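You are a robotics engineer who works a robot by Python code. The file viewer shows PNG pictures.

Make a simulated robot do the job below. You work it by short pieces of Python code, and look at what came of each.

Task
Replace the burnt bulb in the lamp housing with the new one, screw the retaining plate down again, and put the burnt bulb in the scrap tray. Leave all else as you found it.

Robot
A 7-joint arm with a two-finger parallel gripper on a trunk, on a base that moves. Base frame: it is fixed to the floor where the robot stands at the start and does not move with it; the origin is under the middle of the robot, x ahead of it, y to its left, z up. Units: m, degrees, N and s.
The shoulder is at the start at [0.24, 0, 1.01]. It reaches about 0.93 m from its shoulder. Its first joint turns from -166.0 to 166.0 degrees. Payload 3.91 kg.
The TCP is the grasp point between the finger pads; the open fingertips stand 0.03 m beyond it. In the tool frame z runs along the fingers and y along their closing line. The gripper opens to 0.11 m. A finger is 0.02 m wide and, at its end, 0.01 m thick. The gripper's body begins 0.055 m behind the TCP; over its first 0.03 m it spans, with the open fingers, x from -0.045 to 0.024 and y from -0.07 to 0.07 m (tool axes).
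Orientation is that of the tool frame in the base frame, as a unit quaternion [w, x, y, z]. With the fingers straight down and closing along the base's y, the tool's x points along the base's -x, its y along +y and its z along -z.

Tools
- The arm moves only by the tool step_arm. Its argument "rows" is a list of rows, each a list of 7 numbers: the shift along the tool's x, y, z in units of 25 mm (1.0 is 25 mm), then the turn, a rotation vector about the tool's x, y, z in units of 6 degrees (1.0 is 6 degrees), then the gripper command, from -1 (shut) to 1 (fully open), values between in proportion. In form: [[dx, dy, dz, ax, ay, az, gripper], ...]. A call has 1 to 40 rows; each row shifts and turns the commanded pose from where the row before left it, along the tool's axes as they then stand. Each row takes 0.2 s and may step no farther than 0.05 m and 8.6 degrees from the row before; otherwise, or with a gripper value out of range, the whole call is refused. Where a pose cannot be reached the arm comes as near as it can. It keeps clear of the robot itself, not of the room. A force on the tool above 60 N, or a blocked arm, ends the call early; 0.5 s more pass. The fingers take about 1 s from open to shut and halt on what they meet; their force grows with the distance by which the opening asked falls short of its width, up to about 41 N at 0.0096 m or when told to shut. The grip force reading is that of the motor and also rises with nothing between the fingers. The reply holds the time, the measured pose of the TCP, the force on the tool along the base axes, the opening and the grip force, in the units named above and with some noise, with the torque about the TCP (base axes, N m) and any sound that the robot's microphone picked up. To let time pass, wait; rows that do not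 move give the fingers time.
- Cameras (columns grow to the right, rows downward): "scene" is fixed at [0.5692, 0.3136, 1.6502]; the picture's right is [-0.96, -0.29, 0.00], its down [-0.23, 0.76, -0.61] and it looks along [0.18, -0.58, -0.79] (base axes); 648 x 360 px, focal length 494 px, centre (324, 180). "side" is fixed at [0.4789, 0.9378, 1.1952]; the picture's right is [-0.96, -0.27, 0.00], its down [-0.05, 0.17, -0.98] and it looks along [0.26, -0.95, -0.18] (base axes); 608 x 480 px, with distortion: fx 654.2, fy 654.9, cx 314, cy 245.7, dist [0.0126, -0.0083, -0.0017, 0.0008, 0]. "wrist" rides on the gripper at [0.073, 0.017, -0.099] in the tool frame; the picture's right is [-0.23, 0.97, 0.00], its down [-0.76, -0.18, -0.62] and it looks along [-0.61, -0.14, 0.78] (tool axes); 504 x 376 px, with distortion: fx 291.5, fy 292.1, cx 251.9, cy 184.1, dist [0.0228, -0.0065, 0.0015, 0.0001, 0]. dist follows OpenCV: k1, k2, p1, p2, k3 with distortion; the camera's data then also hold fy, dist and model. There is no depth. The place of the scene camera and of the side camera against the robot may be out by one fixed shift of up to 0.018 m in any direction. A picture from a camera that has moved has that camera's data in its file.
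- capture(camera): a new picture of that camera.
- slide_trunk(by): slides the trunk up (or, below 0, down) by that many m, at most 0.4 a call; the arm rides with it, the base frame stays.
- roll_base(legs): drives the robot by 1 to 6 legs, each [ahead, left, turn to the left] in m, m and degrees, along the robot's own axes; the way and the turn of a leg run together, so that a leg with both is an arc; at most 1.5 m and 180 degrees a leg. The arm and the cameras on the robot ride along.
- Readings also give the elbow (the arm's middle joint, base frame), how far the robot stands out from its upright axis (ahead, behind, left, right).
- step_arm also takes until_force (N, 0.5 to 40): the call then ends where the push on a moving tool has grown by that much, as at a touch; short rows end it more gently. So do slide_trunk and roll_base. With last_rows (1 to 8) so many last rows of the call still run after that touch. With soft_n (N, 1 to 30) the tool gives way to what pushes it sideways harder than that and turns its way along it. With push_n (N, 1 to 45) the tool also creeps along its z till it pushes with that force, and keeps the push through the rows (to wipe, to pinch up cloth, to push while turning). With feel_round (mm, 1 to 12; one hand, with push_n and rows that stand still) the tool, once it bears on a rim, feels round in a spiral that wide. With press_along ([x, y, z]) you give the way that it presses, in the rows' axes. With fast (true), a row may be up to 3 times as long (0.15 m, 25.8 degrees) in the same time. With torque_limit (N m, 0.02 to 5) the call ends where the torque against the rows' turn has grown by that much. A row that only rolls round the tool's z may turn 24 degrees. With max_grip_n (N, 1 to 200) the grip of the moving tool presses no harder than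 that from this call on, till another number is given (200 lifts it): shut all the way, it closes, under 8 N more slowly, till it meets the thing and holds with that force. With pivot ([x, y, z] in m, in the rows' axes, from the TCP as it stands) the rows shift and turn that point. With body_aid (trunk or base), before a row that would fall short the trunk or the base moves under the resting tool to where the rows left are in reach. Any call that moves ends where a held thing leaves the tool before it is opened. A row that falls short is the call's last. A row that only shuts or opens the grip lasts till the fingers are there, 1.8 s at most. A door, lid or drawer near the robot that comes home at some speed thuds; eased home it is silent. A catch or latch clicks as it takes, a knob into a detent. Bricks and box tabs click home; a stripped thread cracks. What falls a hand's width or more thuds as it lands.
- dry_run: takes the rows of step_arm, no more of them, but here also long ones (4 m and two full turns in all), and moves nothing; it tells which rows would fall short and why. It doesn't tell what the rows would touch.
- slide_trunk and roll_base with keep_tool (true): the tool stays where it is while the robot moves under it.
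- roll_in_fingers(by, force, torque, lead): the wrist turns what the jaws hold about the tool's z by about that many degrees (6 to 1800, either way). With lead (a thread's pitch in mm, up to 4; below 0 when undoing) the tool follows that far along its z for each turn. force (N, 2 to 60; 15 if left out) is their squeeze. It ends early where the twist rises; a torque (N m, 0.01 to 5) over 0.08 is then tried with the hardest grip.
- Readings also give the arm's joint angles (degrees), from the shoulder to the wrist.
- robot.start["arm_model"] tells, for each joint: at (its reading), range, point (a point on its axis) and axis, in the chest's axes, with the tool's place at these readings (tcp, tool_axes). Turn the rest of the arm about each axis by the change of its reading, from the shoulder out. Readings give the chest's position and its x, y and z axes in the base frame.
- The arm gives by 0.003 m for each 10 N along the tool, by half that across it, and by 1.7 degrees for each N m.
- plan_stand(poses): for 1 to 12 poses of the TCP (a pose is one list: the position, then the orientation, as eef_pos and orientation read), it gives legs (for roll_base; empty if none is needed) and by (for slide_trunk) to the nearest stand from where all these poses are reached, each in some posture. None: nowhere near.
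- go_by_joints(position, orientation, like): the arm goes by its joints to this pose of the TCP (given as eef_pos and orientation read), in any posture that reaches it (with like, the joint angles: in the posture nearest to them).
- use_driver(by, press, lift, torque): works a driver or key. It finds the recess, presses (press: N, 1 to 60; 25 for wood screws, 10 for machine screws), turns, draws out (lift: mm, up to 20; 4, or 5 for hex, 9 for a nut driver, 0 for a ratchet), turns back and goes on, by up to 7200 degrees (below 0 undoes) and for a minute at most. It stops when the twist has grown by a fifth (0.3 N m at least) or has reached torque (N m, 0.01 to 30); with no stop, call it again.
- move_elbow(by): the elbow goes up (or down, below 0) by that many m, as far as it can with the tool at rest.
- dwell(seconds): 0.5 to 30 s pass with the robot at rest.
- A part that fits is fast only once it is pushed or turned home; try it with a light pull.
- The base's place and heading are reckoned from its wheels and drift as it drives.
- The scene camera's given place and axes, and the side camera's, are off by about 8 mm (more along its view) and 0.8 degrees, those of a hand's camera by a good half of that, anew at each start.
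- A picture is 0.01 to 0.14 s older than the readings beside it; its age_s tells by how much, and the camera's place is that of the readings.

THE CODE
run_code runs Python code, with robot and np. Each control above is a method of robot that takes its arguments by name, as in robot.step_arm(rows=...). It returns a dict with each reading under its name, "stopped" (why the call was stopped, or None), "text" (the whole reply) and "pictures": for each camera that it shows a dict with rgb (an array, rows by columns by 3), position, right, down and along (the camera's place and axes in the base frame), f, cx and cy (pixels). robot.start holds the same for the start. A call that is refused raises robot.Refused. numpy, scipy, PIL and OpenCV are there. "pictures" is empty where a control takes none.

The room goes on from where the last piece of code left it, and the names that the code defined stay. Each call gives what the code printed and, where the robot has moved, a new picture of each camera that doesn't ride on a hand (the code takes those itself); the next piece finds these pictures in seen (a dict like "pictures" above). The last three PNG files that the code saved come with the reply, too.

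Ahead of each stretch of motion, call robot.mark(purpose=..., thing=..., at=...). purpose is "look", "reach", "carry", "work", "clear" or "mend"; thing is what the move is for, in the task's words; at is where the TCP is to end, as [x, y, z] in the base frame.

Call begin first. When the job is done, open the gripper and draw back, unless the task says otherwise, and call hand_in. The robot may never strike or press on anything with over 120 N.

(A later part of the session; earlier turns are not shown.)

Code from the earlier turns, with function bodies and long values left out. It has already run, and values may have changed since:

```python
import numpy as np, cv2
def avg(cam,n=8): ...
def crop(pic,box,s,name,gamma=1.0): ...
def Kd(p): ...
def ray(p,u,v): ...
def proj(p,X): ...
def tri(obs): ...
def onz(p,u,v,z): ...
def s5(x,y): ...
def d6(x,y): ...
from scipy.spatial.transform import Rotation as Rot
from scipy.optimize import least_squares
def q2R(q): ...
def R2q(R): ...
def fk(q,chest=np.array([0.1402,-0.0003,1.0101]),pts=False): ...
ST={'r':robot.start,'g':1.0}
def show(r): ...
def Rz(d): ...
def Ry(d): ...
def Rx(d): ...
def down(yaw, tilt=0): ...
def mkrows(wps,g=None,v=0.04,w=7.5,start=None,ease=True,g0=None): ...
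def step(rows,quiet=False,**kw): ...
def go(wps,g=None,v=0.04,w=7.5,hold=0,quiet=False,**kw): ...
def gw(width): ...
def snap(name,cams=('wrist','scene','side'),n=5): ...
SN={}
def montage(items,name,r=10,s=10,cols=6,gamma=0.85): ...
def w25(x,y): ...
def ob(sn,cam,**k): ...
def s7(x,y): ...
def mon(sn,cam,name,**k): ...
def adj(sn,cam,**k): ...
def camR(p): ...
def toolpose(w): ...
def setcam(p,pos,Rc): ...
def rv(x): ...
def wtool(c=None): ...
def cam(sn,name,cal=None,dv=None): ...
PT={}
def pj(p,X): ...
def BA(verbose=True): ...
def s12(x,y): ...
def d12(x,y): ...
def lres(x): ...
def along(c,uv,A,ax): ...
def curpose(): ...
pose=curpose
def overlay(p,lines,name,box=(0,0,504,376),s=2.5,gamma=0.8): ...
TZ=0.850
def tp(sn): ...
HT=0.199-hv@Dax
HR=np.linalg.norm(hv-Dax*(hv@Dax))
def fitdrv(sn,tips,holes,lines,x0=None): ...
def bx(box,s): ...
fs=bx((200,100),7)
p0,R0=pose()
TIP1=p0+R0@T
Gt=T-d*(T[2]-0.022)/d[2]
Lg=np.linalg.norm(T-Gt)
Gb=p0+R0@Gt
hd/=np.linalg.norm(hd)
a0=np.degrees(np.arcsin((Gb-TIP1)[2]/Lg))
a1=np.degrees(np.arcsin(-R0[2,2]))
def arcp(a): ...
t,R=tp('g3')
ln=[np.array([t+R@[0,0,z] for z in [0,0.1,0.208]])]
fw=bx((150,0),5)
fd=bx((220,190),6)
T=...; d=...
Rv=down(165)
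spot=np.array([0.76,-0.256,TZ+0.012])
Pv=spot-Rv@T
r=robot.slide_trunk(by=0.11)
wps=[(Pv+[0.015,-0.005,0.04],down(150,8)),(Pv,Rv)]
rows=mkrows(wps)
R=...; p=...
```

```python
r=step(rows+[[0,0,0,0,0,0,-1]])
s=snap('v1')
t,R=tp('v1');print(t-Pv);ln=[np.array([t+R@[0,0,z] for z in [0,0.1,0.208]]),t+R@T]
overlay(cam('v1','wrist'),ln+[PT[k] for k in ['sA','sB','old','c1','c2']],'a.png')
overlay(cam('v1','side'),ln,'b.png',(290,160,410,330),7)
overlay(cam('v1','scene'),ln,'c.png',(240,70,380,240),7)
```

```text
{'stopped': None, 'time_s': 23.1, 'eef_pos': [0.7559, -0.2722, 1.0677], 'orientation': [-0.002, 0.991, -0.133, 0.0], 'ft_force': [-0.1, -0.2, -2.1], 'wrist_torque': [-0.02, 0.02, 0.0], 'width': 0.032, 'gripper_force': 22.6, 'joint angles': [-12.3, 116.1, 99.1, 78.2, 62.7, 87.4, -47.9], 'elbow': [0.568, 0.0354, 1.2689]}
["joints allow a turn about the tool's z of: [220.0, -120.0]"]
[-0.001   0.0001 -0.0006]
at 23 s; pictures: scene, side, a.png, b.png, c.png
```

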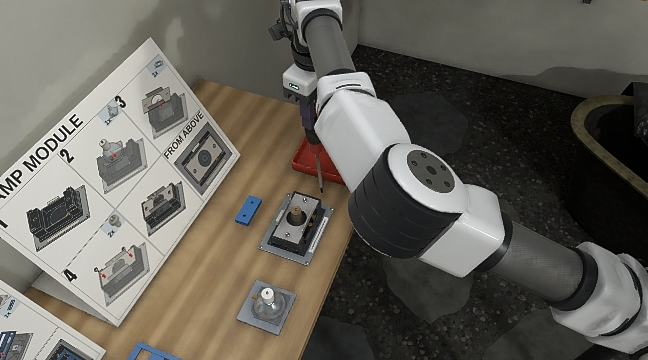

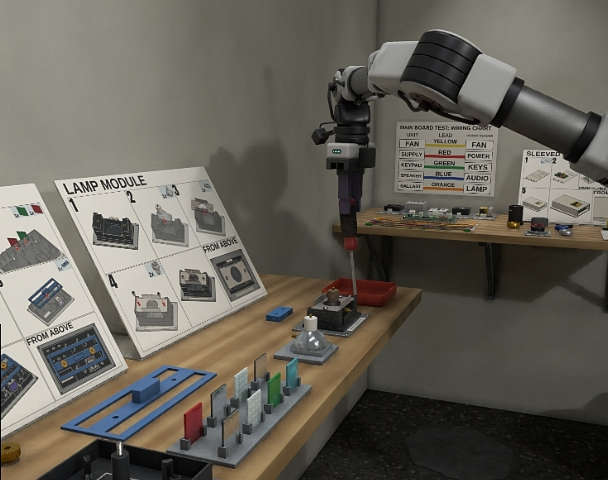

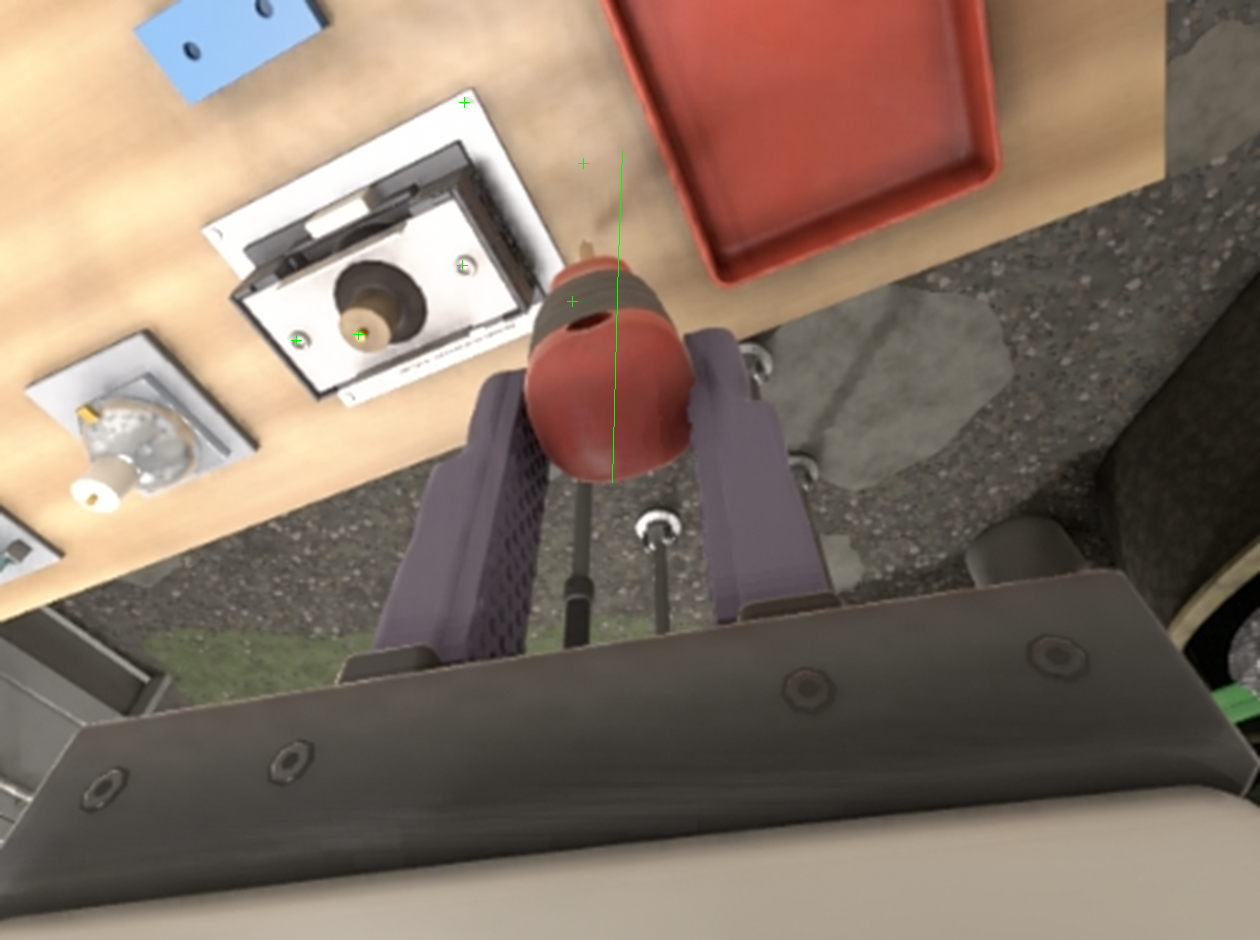

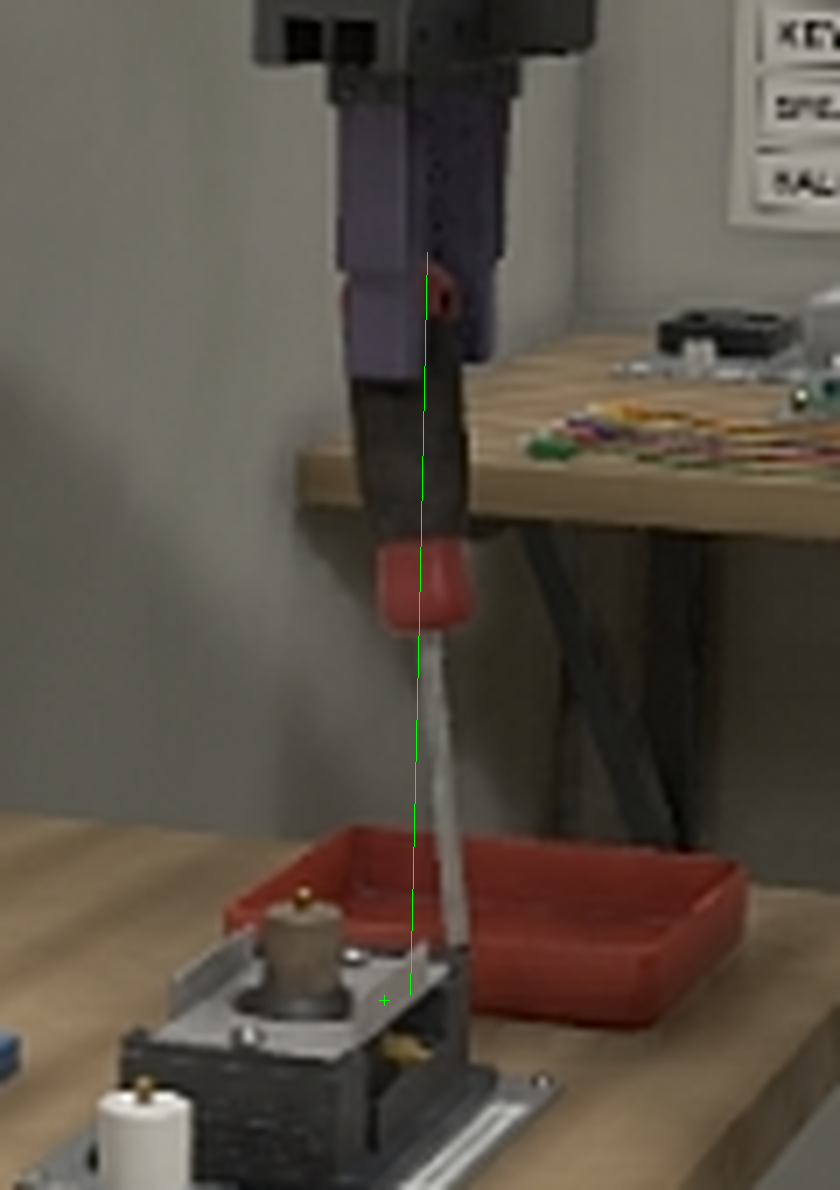

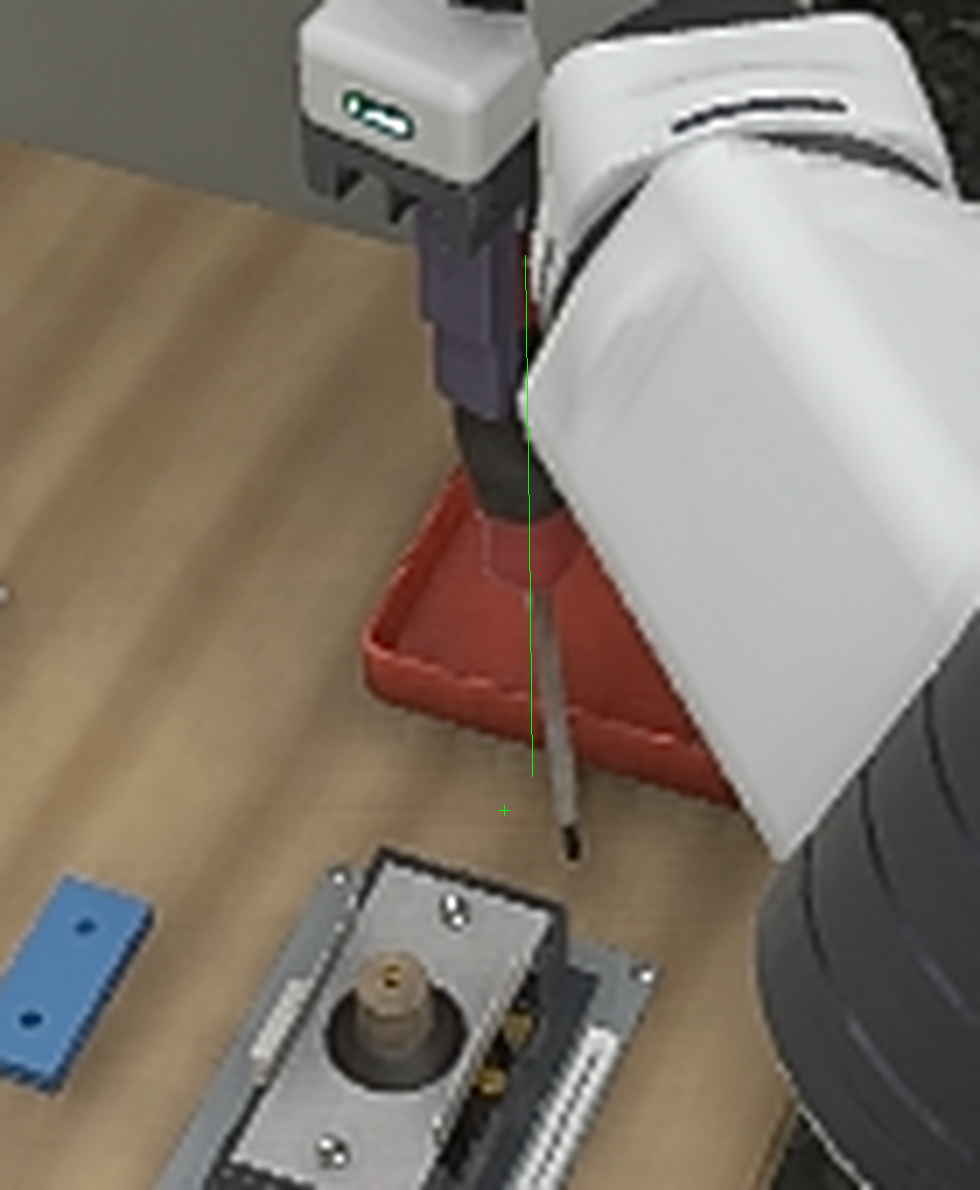

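```python
ob('v1','wrist',sB=w25(466,266),sA=w25(299,341),old=w25(361,336),bA=w25(192,50),bB=w25(264,7),c2=w25(467,102),c3=w25(215,233),c4=w25(348,399),new=w25(91,500),tc=w25(1165,177),k2=w25(472,88))
mon(['v1'],['wrist'],'a.png',gamma=1.5)
fs=bx((240,70),7);fd=bx((290,160),7)
crop(SN['v1']['wrist'],(200,85,290,200),9,'b.png',0.9)
```

```text
at 23 s; pictures: a.png, b.png
```

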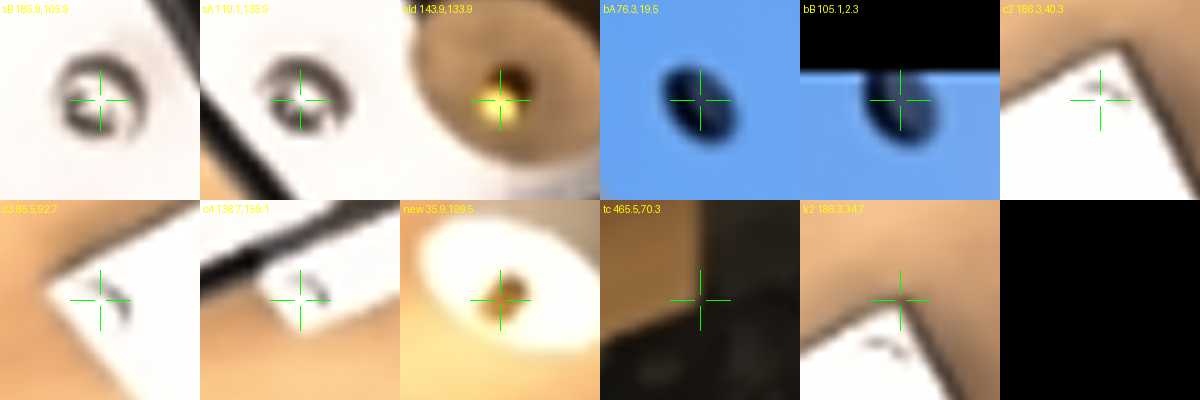

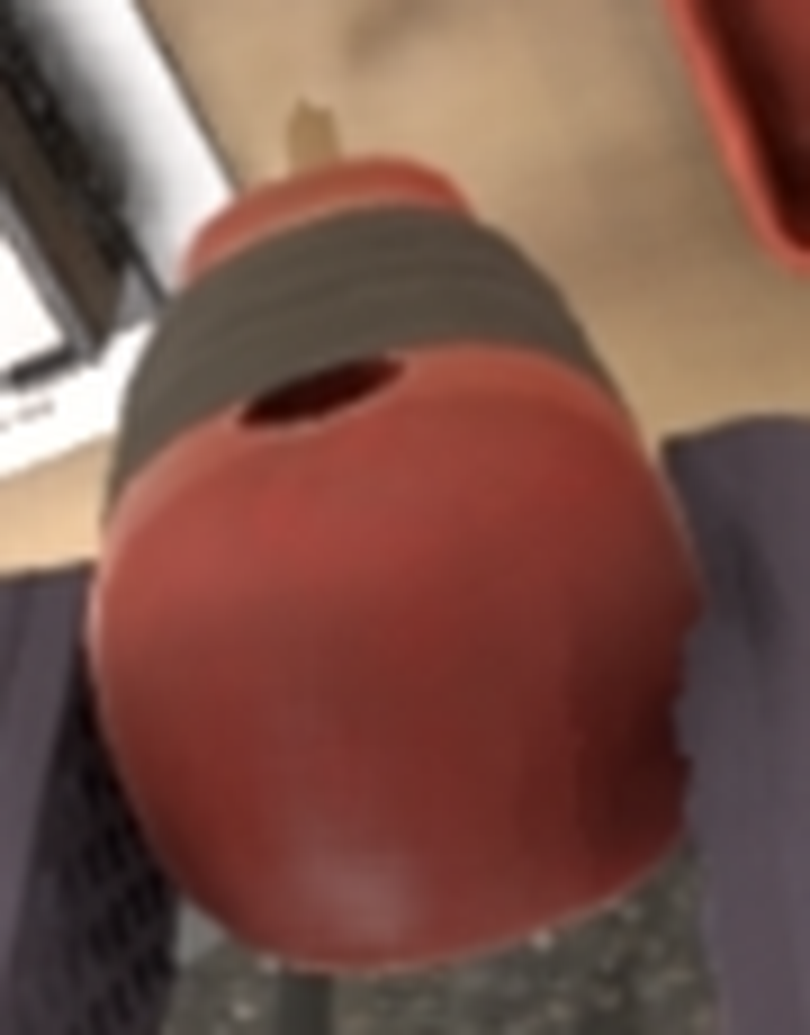

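```python
adj('v1','wrist',sB=(-.7,.5),sA=(-.3,.3),old=(0,.6),bA=(0,.6),bB=(0,.6),c2=(.3,.3),c3=(0,.6),c4=(0,0),new=(-.3,.6),tc=(-.2,.8),k2=(.2,.2))
BA()
fw=bx((200,85),9)
T,d=fitdrv('v1',[('wrist',fw(305,100)),('scene',fs(573,860))],[('wrist',fw(323,390))],[('wrist',fw(316,160)),('wrist',fw(330,230)),('wrist',fw(398,640)),('scene',fs(541,600)),('scene',fs(568,820)),('side',fd(430,640)),('side',fd(456,930)),('side',fd(425,585)),('side',fd(412,450))])
```

```text
cost 25.490537340616548 f [ 0.0096  0.0007  0.0309  0.0228  0.0462  0.0253 -0.0625]
wrist [ 0.0079  0.0056 -0.0021 -0.0015  0.0058  0.0038] [0.0007 0.0003 0.0008 0.0016 0.0027 0.0022]
scene [-0.0048  0.0112  0.0121 -0.0068  0.004  -0.0092] [0.0037 0.0036 0.0047 0.0045 0.0042 0.003 ]
side [0.0052 0.0059 0.0025 0.0012 0.0144 0.0062] [0.0037 0.0046 0.0041 0.0028 0.0039 0.0031]
v1 [ 0.0002 -0.     -0.0001  0.0001 -0.0007 -0.    ]
w1 [-0.0001  0.0001  0.      0.0003  0.0003  0.    ]
w2 [-0.0001  0.0003 -0.0004  0.0005  0.      0.0009]
w3 [ 0.     -0.0004  0.0005 -0.0003 -0.0004 -0.0005]
bA [ 0.8627 -0.1485  0.8607] [0.0005 0.0006 0.0009]
bB [ 0.86   -0.1819  0.8607] [0.0004 0.0005 0.0009]
c1 [ 0.706  -0.2177  0.8538] [0.0005 0.0005 0.0008]
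c2 [ 0.7991 -0.2252  0.8538] [0.0003 0.0004 0.0008]
c3 [ 0.8089 -0.0958  0.8538] [0.0006 0.0008 0.0009]
c4 [ 0.716  -0.088   0.8539] [0.0007 0.0009 0.0009]
hole [ 0.8792 -0.2398  0.8804] [0.0004 0.0005 0.001 ]
k1 [ 0.7011 -0.2218  0.8532] [0.0005 0.0005 0.001 ]
k2 [ 0.8031 -0.23    0.8522] [0.0003 0.0004 0.0009]
new [0.7506 0.0117 0.9133] [0.0008 0.0011 0.001 ]
old [ 0.7575 -0.1568  0.9156] [0.0004 0.0005 0.0008]
pB [ 0.9687 -0.2613  0.9093] [0.0009 0.0007 0.001 ]
pBL [0.9821 0.1178 0.8543] [0.0016 0.0016 0.0011]
pBR [ 0.9327 -0.2961  0.8543] [0.0007 0.0007 0.001 ]
pTR [ 1.0796 -0.3135  1.1119] [0.0022 0.0029 0.002 ]
ps [ 0.9463 -0.2792  0.8733] [0.0008 0.0007 0.0011]
sA [ 0.761  -0.1157  0.8902] [0.0005 0.0007 0.0008]
sB [ 0.7544 -0.1986  0.8902] [0.0004 0.0004 0.0008]
tc [ 0.6339 -0.465   0.8494] [0.0011 0.0011 0.0015]
tip [ 0.8615 -0.4287  0.8542] [0.0013 0.0028 0.002 ]
[('start', 'F', (-1, 1), array([-0.9,  0.1]))]
tip tool [-0.0291 -0.0235  0.2015] sd [0.0006 0.0004 0.0014] ang x,y [-11.2048  -7.603 ] roll 0.09177092349532294 
 axis at z=.02 [0.0068 0.0007 0.02  ] butt [0.0105 0.0032 0.0011] tip base [ 0.7334 -0.2409  0.8658] 
 res [ 0.5  0.1 -0.2  0.2  0.   0.1  0.1 -0.4 -1.2  0.3  0.2 -0.   0.2 -0.1
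 -0.4  1.7  0. ]
at 23 s; pictures: none, as the robot has not moved
```

```python
def drv_in_tool(xc,zc,Lc,thx,thy):
    d=np.array([np.tan(np.radians(thx)),np.tan(np.radians(thy)),1]);d/=np.linalg.norm(d)
    return np.array([xc,0,zc])+d*Lc
TIPW=np.array([0.742,-0.25,TZ])
def plantpose(Tt,R): return (TIPW-R@Tt,R)
Lc=(T[2]-0.02)/d[2];print(Lc)
robot.mark(purpose="work",thing="screwdriver (seat it in the grip)",at=(TIPW+[0,0,0.172]).tolist())
r=go([plantpose(T,Rv)],v=0.007,until_force=3)
print(pose()[0]+pose()[1]@T)
```

```text
0.1866158656504237
{'stopped': None, 'time_s': 24.4, 'eef_pos': [0.7668, -0.2814, 1.0531], 'orientation': [-0.001, 0.992, -0.129, 0.0], 'ft_force': [-0.5, -0.9, -0.2], 'wrist_torque': [0.03, -0.03, -0.01], 'width': 0.0318, 'gripper_force': 22.8, 'joint angles': [-10.7, 109.6, 93.9, 75.6, 70.2, 91.2, -49.6], 'elbow': [0.581, 0.0273, 1.2405]}
["joints allow a turn about the tool's z of: [220.0, -130.0]"]
[ 0.743  -0.2518  0.8517]
at 24 s; pictures: scene, side
```

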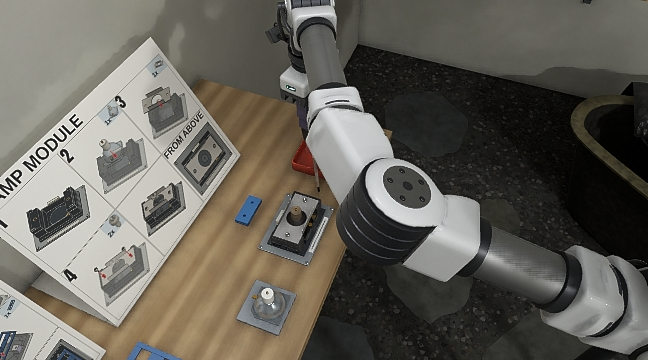

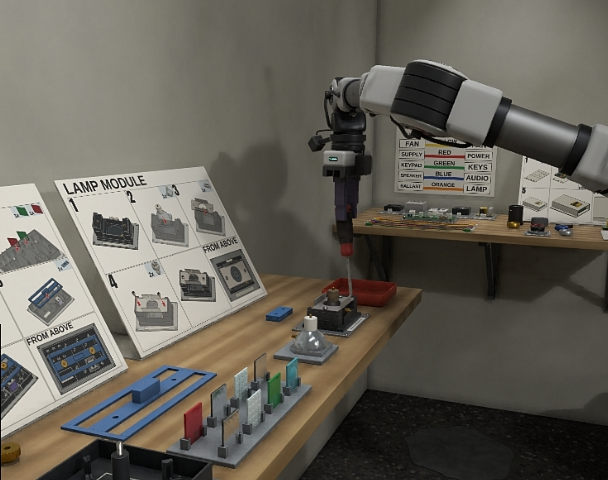

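```python
TIPW=pose()[0]+pose()[1]@T;TIPW[2]=TZ
wps=[plantpose(drv_in_tool(0.0068,0.02,Lc-0.002,-11.2,-7.6),Rv)]
for f in np.linspace(0,1,6)[1:]:
    wps.append(plantpose(drv_in_tool(0.0062,0.02,Lc-0.002-0.007*f,-11.2+25.2*f,-7.6*(1-min(1,f*1.5))),Rv@Ry(-6*f)))
rows=[[0,0,0,0,0,0,-1]]+mkrows(wps[:1],v=0.003)+mkrows(wps[1:],v=0.008,start=wps[0])
r=step(rows,max_grip_n=3)
s=snap('v2')
t,R=tp('v2');ln=[np.array([t+R@[0,0,z] for z in [0,0.1,0.19]]),TIPW]
overlay(cam('v2','wrist'),ln,'a.png',(180,0,320,230),5,0.9)
overlay(cam('v2','side'),ln,'b.png',(300,160,420,330),7)
overlay(cam('v2','scene'),ln,'c.png',(260,70,380,220),7)
```

```text
{'stopped': None, 'time_s': 27.5, 'eef_pos': [0.7154, -0.2434, 1.0488], 'orientation': [-0.007, 0.99, -0.129, -0.05], 'ft_force': [-0.2, 0.8, 2.4], 'wrist_torque': [-0.04, 0.05, 0.01], 'width': 0.0319, 'gripper_force': 2.2, 'joint angles': [-18.5, 110.1, 91.7, 87.2, 65.1, 92.8, -53.6], 'elbow': [0.5723, 0.0755, 1.2456]}
["joints allow a turn about the tool's z of: [230.0, -120.0]"]
at 27 s; pictures: scene, side, a.png, b.png, c.png
```

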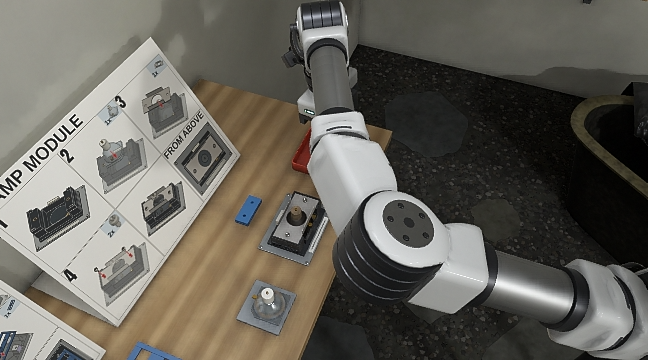

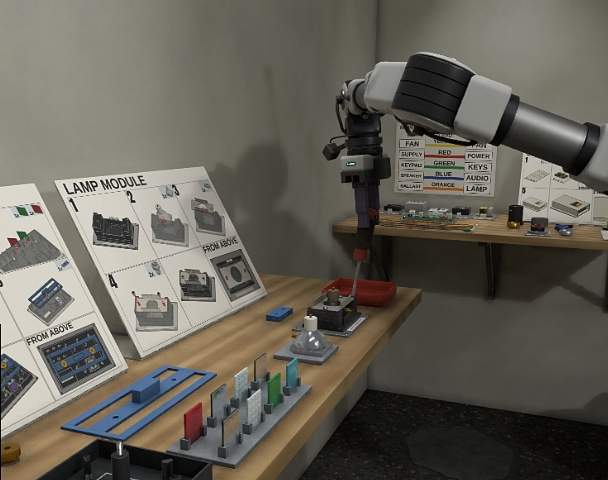

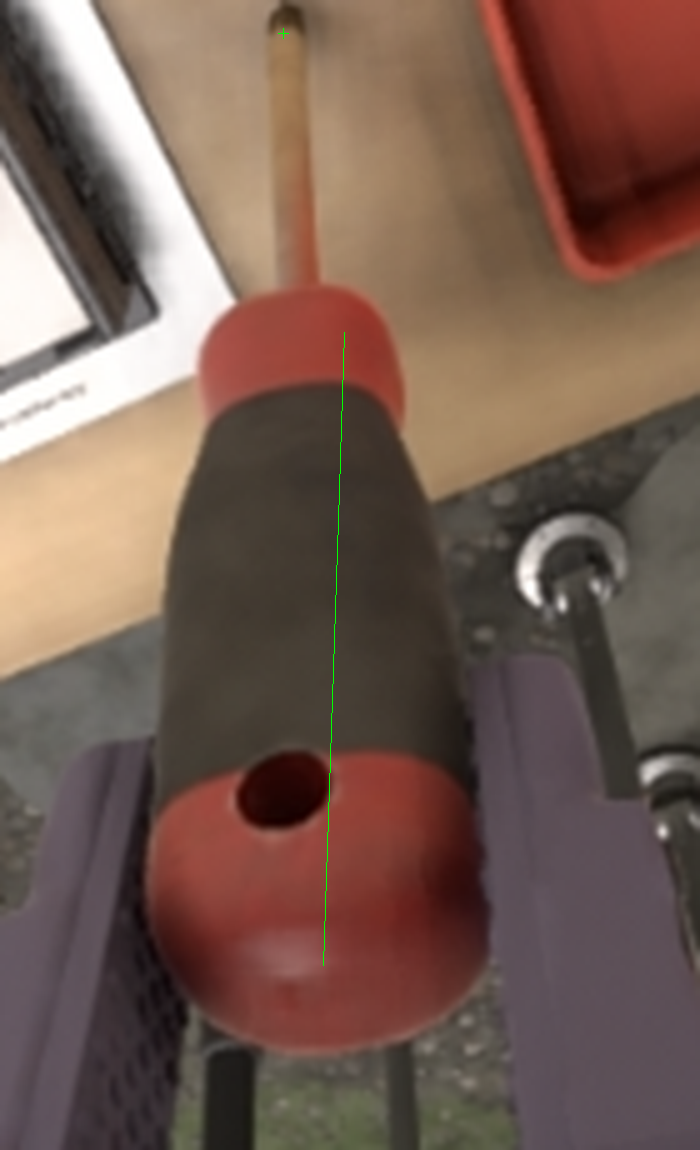

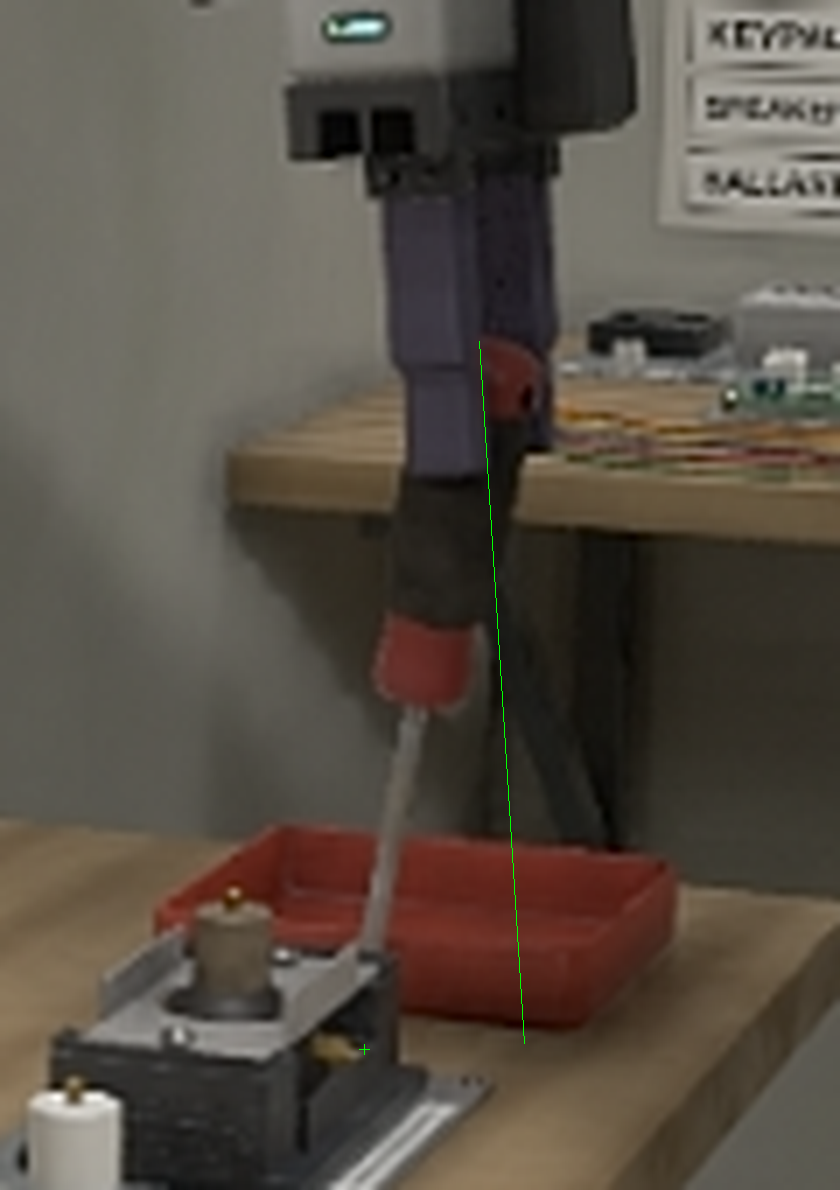

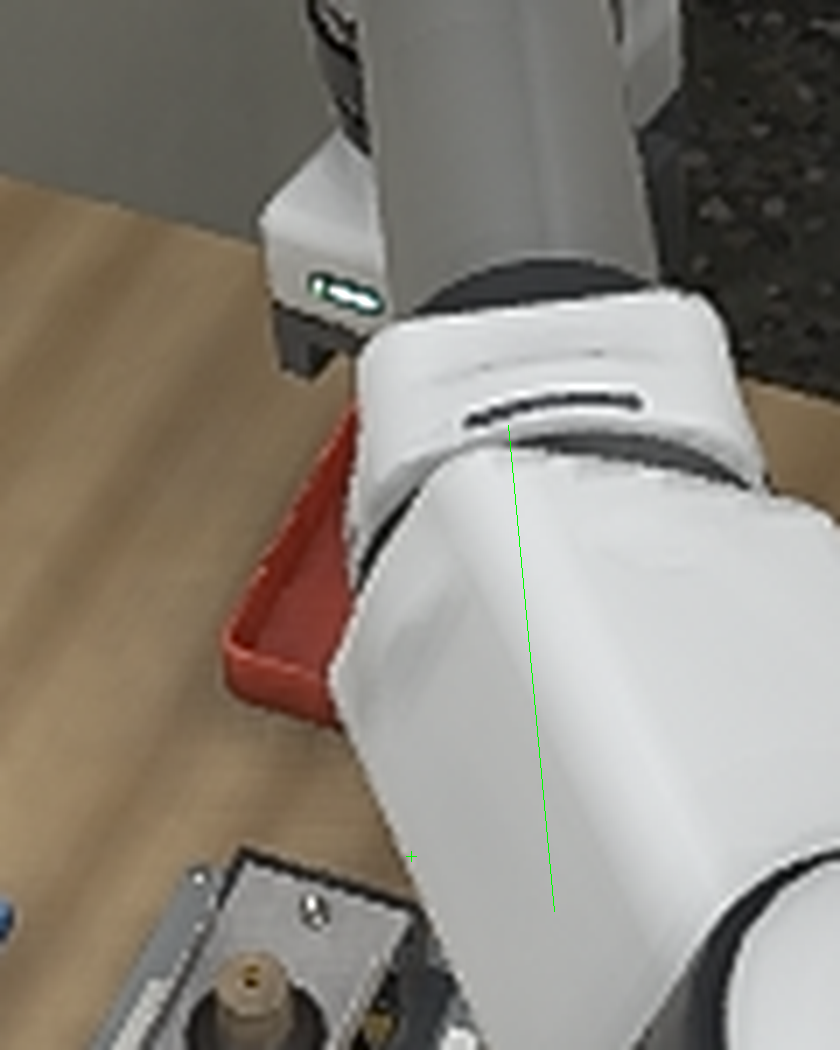

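```python
def fitdrv(sn,tips,holes,lines,ztip=None):
    t,R=tp(sn);C={c:cam(sn,c) for c in ['wrist','scene','side'] if c in SN[sn]}
    def geo(x):
        T=x[:3];d=np.array([x[3],x[4],1]);d/=np.linalg.norm(d)
        e1=np.cross([0,1,0],d);e1/=np.linalg.norm(e1);e2=np.cross(d,e1)
        H=T-d*HT+HR*(e1*np.cos(x[5])+e2*np.sin(x[5]));return T,d,H
    def res(x):
        T,d,H=geo(x);r=[]
        for c,uv in tips: r+=list((pj(C[c],t+R@T)-uv)/0.8)
        for c,uv in holes: r+=list((pj(C[c],t+R@H)-uv)/0.8)
        for c,uv in lines:
            a,b=pj(C[c],t+R@T),pj(C[c],t+R@(T-d*0.19));u=(b-a)/np.linalg.norm(b-a);e=np.array(uv)-a;r.append((u[0]*e[1]-u[1]*e[0])/0.6)
        r.append((T-d*(T[2]-0.01)/d[2])[1]/0.0006);r.append(x[5]/0.5)
        if ztip is not None: r.append(((t+R@T)[2]-ztip)/0.0007)
        return r
    s=least_squares(res,[0,0,0.19,0,0,0],x_scale=[.001]*3+[.01]*3)
    T,d,H=geo(s.x);sd=np.sqrt(np.diag(np.linalg.inv(s.jac.T@s.jac)))
    print('tip tool',T,'sd',sd[:3],'ang x,y',np.degrees(np.arctan(s.x[3:5])),'roll',np.degrees(s.x[5]),'\n axis at z=.02',T-d*(T[2]-0.02)/d[2],'butt',T-d*0.206,'tip base',t+R@T,'\n res',np.round(s.fun,1))
    return T,d
fw=bx((180,0),5);fd=bx((300,160),7)
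T,d=fitdrv('v2',[('wrist',fw(287,8))],[('wrist',fw(284,790))],[('wrist',fw(297,280)),('wrist',fw(302,370)),('wrist',fw(318,900)),('side',fd(414,715)),('side',fd(374,940)),('side',fd(425,665)),('side',fd(446,560))],ztip=TZ)
```

```text
tip tool [0.0532 0.0029 0.1936] sd [0.0005 0.0005 0.0006] ang x,y [16.0594  1.0548] roll 2.5846672077607202 
 axis at z=.02 [ 0.0032 -0.0003  0.02  ] butt [-0.0038 -0.0008 -0.0044] tip base [ 0.7462 -0.2544  0.8505] 
 res [ 0.1 -0.3 -0.1 -0.4  0.1 -0.5  0.5 -0.7 -0.3 -0.3 -0.  -0.9  0.1  0.7]
at 27 s; pictures: none, as the robot has not moved
```

```python
t,R=tp('v2');TIPW=t+R@T;R1=R
T1=T-d*0.031
zc=0.010;cpt=T1-d*(T1[2]-zc)/d[2];L1=np.linalg.norm(T1-cpt);print(cpt,L1)
wps=[plantpose(T1,R1)]
dR=Rot.from_matrix(R1.T@Rv).as_rotvec()
for f in np.linspace(0,1,5)[1:]:
    wps.append(plantpose(drv_in_tool(cpt[0]*(1-f),zc,L1-0.005*f,16.06*(1-f),1.0*(1-f)),R1@rv(dR*f)))
rows=mkrows(wps[:1],v=0.007)+mkrows(wps[1:],v=0.006,start=wps[0])
r=step(rows)
s=snap('v3')
t,R=tp('v3');ln=[np.array([t+R@[0,0,z] for z in [0,0.1,0.16]]),TIPW]
overlay(cam('v3','wrist'),ln,'a.png',(170,40,330,280),5,0.9)
overlay(cam('v3','side'),ln,'b.png',(300,160,420,330),7)
overlay(cam('v3','scene'),ln,'c.png',(260,70,380,220),7)
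```

```text
[ 0.0003 -0.0005  0.01  ] 0.16004981545656696
{'stopped': None, 'time_s': 30.3, 'eef_pos': [0.7472, -0.2534, 1.0139], 'orientation': [0.002, 0.991, -0.133, -0.001], 'ft_force': [-0.1, -0.2, 3.6], 'wrist_torque': [0.02, 0.04, -0.02], 'width': 0.0319, 'gripper_force': 2.8, 'joint angles': [-17.0, 107.8, 94.7, 85.8, 71.7, 86.6, -52.3], 'elbow': [0.5795, 0.0674, 1.2272]}
["joints allow a turn about the tool's z of: [220.0, -120.0]"]
at 30 s; pictures: scene, side, a.png, b.png, c.png
```

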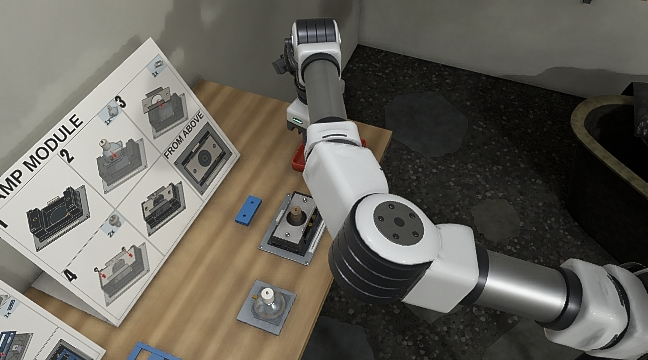

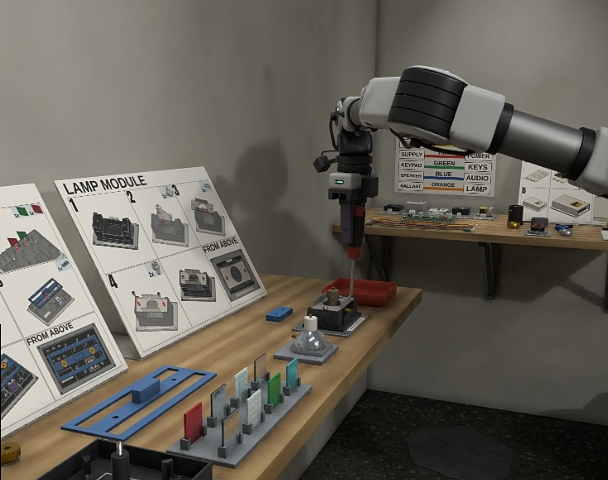

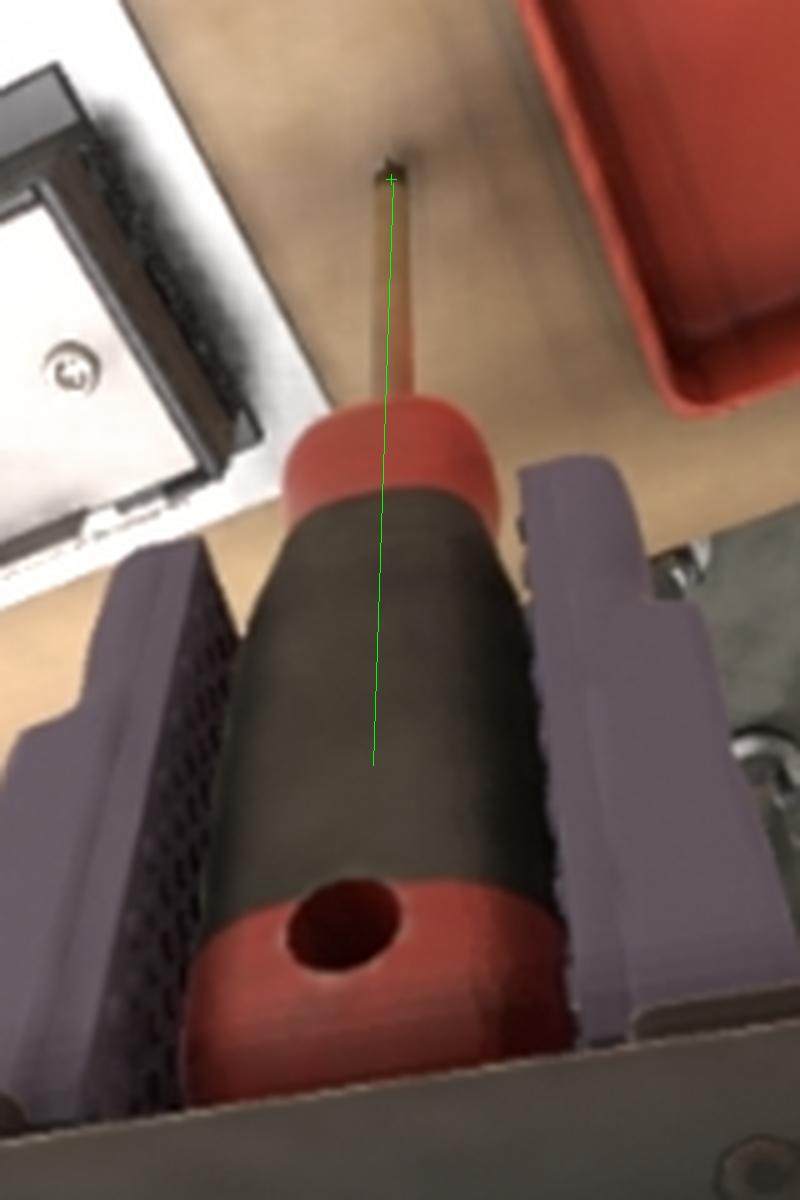

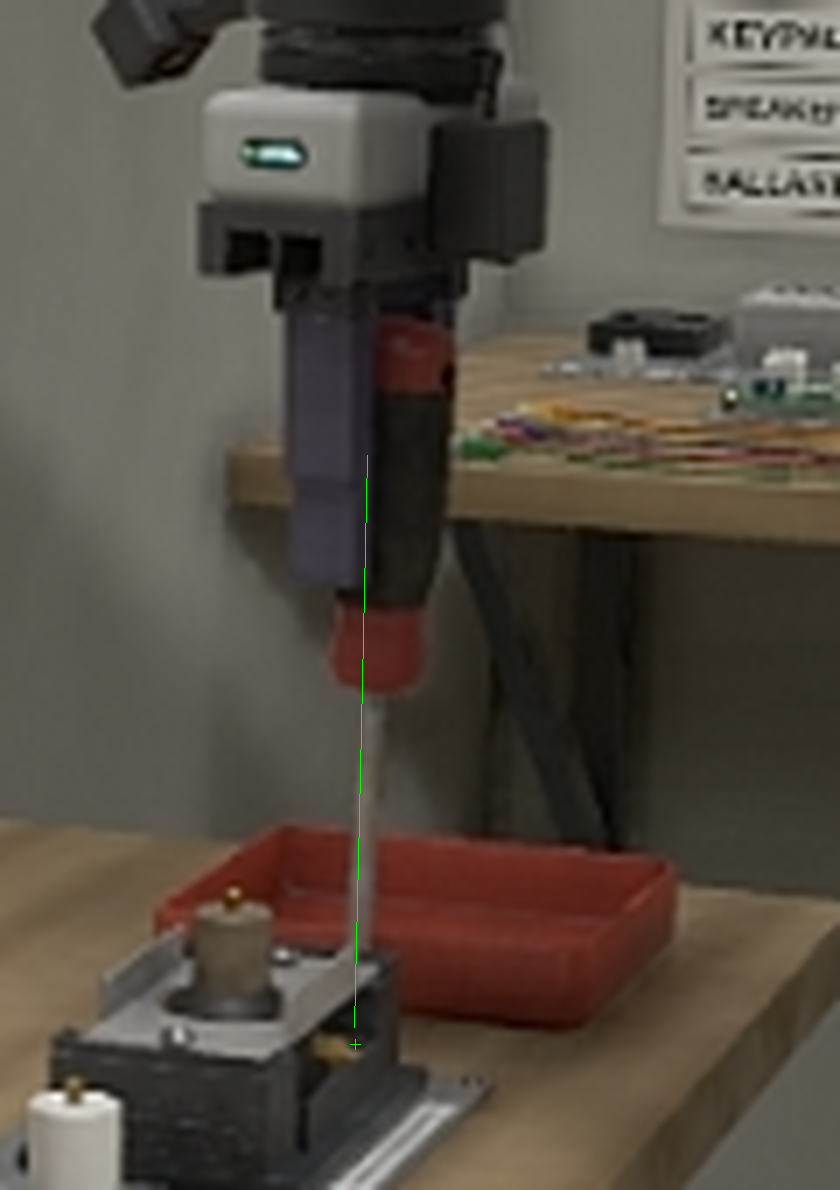

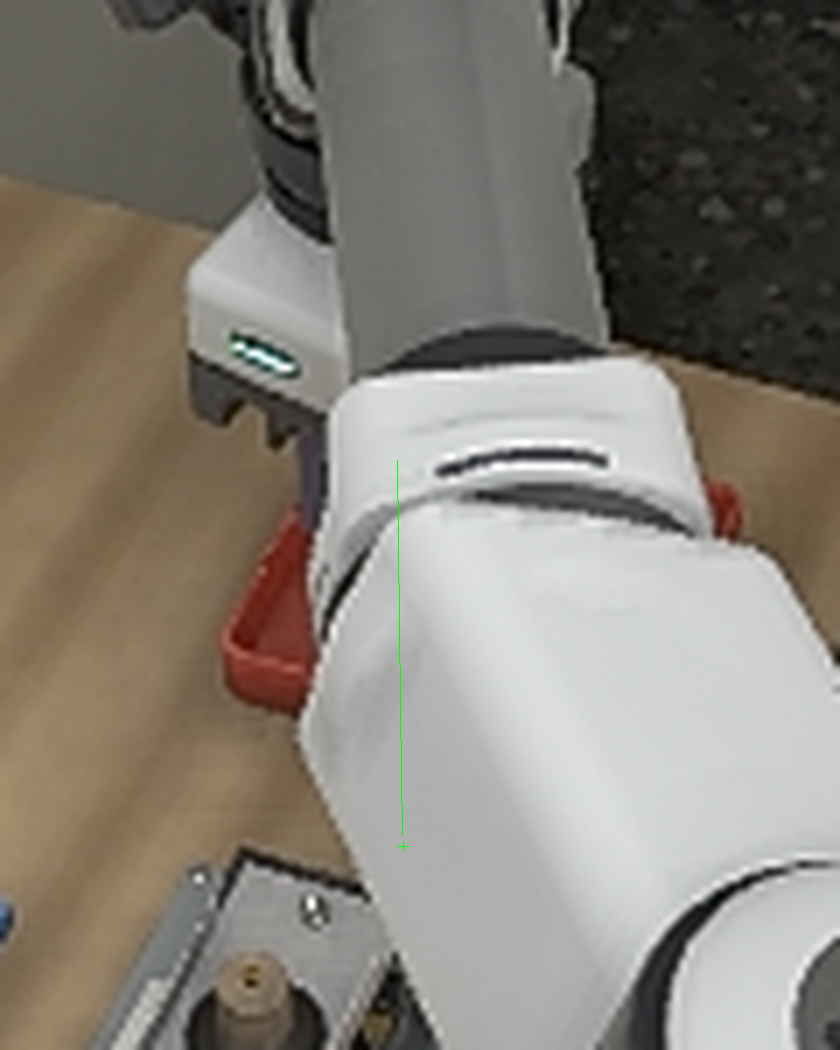

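```python
fw=bx((170,40),5);fd=bx((300,160),7)
T,d=fitdrv('v3',[('wrist',fw(390,160))],[('wrist',fw(344,925))],[('wrist',fw(393,390)),('wrist',fw(392,490)),('wrist',fw(381,1030)),('side',fd(375,705)),('side',fd(360,940)),('side',fd(378,655))],ztip=TZ)
crop(SN['v3']['wrist'],(228,58,268,98),20,'a.png',0.9)
```

```text
tip tool [0.002  0.0008 0.1652] sd [0.0006 0.0005 0.0006] ang x,y [3.24   0.5163] roll 3.4634883511427716 
 axis at z=.02 [-0.0062 -0.0005  0.02  ] butt [-0.0097 -0.001  -0.0405] tip base [ 0.7485 -0.2564  0.8499] 
 res [ 1.3  0.4 -0.   0.  -0.3 -0.5  0.7  0.5  0.8  0.4 -1.   0.1 -0.2]
at 30 s; pictures: a.png
```

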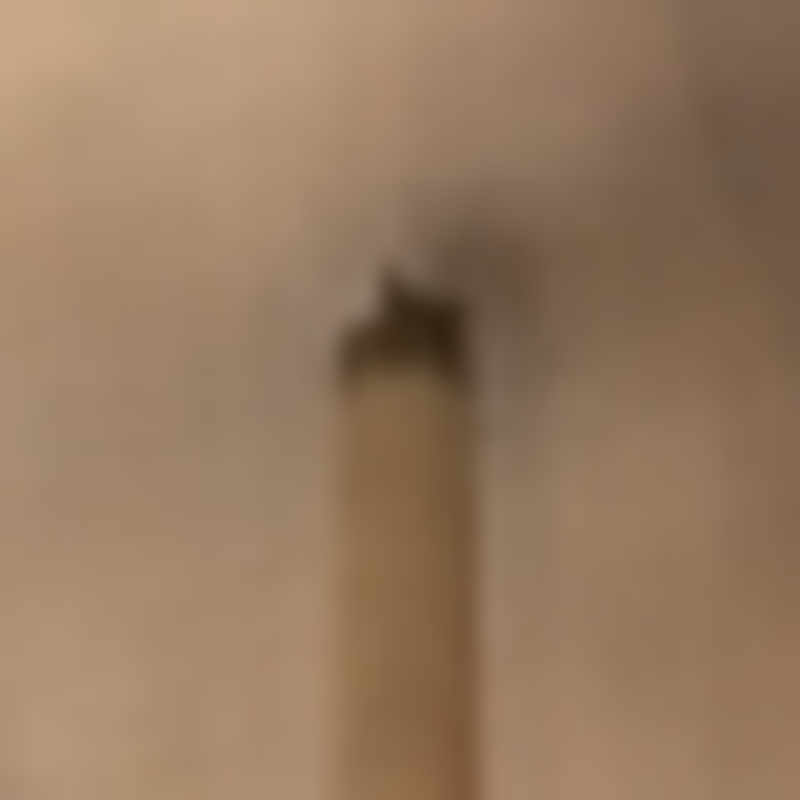

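```python
CS=cam('S0','scene');CV=cam('v1','wrist')
print('edge',[onz(CS,*uv,TZ) for uv in [(391.5,131),(303,359),(350,239)]],onz(CV,*w25(0,620),TZ),onz(CV,*w25(400,470),TZ),onz(CV,*w25(900,280),TZ))
print('tray rim',tri([(CV,*w25(722,284)),(CS,*s5(697,398)[1:])]),[onz(CS,*s5(*xy)[1:],0.872) for xy in [(411,316),(697,398),(779,205),(512,129)]])
EY=-4.55;eu=np.array([np.cos(np.radians(EY)),np.sin(np.radians(EY)),0]);ev=np.array([-eu[1],eu[0],0])
E0=PT['tc']+ev*0.217;E0[2]=TZ;print(E0)
Rpark=down(180+EY,90-3.4);Ppark=E0+eu*0.014+[0,0,0.0138]
Rlay=down(180+EY,90-3.4-3.2);Play=Ppark-Rlay@np.array([-0.0073,0,0])
print(Ppark,Play,Play+Rlay@T)
t,R=pose();tip0=t+R@T;tip1=Play+Rlay@T
wps=[(t+[0,0,0.012],R)]
for f in np.linspace(0,1,7)[1:]:
    Rf=R@rv(Rot.from_matrix(R.T@Rlay).as_rotvec()*f)
    tipf=tip0+(tip1-tip0)*f+[0,0,0.012+0.01*np.sin(np.pi*f)-0.004*f]
    wps.append((tipf-Rf@T,Rf));print(wps[-1][0],wps[-1][0]+Rf@[-0.045,0,-0.055])
rows=mkrows(wps,v=0.03,w=6.5);print(len(rows),robot.dry_run(rows=rows)['text'])
```

```text
edge [array([ 0.6345, -0.4638,  0.85  ]), array([0.6682, 0.0788, 0.85  ]), array([ 0.6525, -0.1623,  0.85  ])] [0.6906 0.2358 0.85  ] [ 0.6645 -0.0779  0.85  ] [ 0.6426 -0.3553  0.85  ]
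tray rim (array([ 0.689 , -0.285 ,  0.8711]), [0.0010785285274544122, 0.0010785285274543775]) [array([ 0.8133, -0.2927,  0.872 ]), array([ 0.6881, -0.2852,  0.872 ]), array([ 0.6812, -0.3982,  0.872 ]), array([ 0.8054, -0.4082,  0.872 ])]
[ 0.6511 -0.2487  0.85  ]
[ 0.6651 -0.2498  0.8638] [ 0.6659 -0.2498  0.8711] [ 0.8296 -0.2637  0.854 ]
[ 0.7213 -0.2493  1.0268] [ 0.6659 -0.2365  1.0694]
[ 0.6978 -0.2458  1.0158] [ 0.6336 -0.2331  1.0435]
[ 0.6788 -0.244   0.9939] [ 0.6097 -0.2322  1.0051]
[ 0.6662 -0.244   0.9623] [ 0.5961 -0.2339  0.9562]
[ 0.6616 -0.246   0.9229] [ 0.5947 -0.2383  0.9   ]
[ 0.6659 -0.2498  0.8791] [ 0.6063 -0.2451  0.8407]
15 every row is in reach
at 30 s; pictures: scene, side
```

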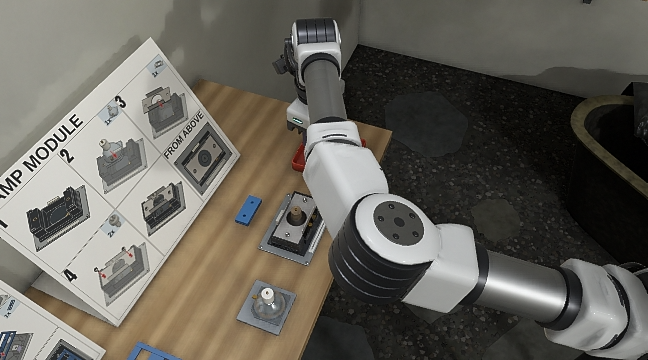

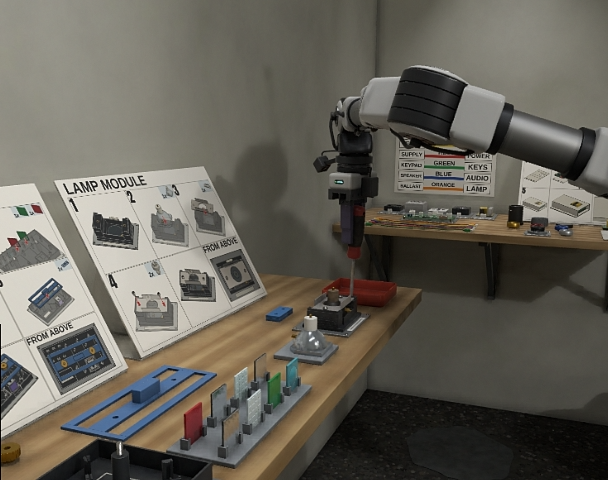

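```python
robot.mark(purpose="mend",thing="screwdriver (regrip from behind)",at=Play.tolist())
r=step([[0,0,0,0,0,0,-1]]*2+rows+[[0,0,0,0,0,0,-1]],max_grip_n=20)
s=snap('l1')
t,R=tp('l1');print(t-Play);ln=[np.array([t+R@(T-d*k) for k in [0,0.1,0.2]])]
overlay(cam('l1','wrist'),ln,'a.png')
overlay(cam('l1','side'),ln,'b.png',(290,230,480,350),6)
overlay(cam('l1','scene'),ln,'c.png',(260,130,440,260),6)
```

```text
{'stopped': None, 'time_s': 34.3, 'eef_pos': [0.6668, -0.2492, 0.8778], 'orientation': [0.024, 0.746, -0.03, 0.665], 'ft_force': [0.5, 0.5, 0.2], 'wrist_torque': [0.01, 0.08, -0.02], 'width': 0.0315, 'gripper_force': 19.1, 'joint angles': [6.9, 105.9, 143.9, 125.6, 164.3, 107.8, -150.7], 'elbow': [0.5859, -0.0638, 1.1935]}
["joints allow a turn about the tool's z of: [320.0, -20.0]"]
[-0.     -0.0002  0.0058]
at 34 s; pictures: scene, side, a.png, b.png, c.png
```

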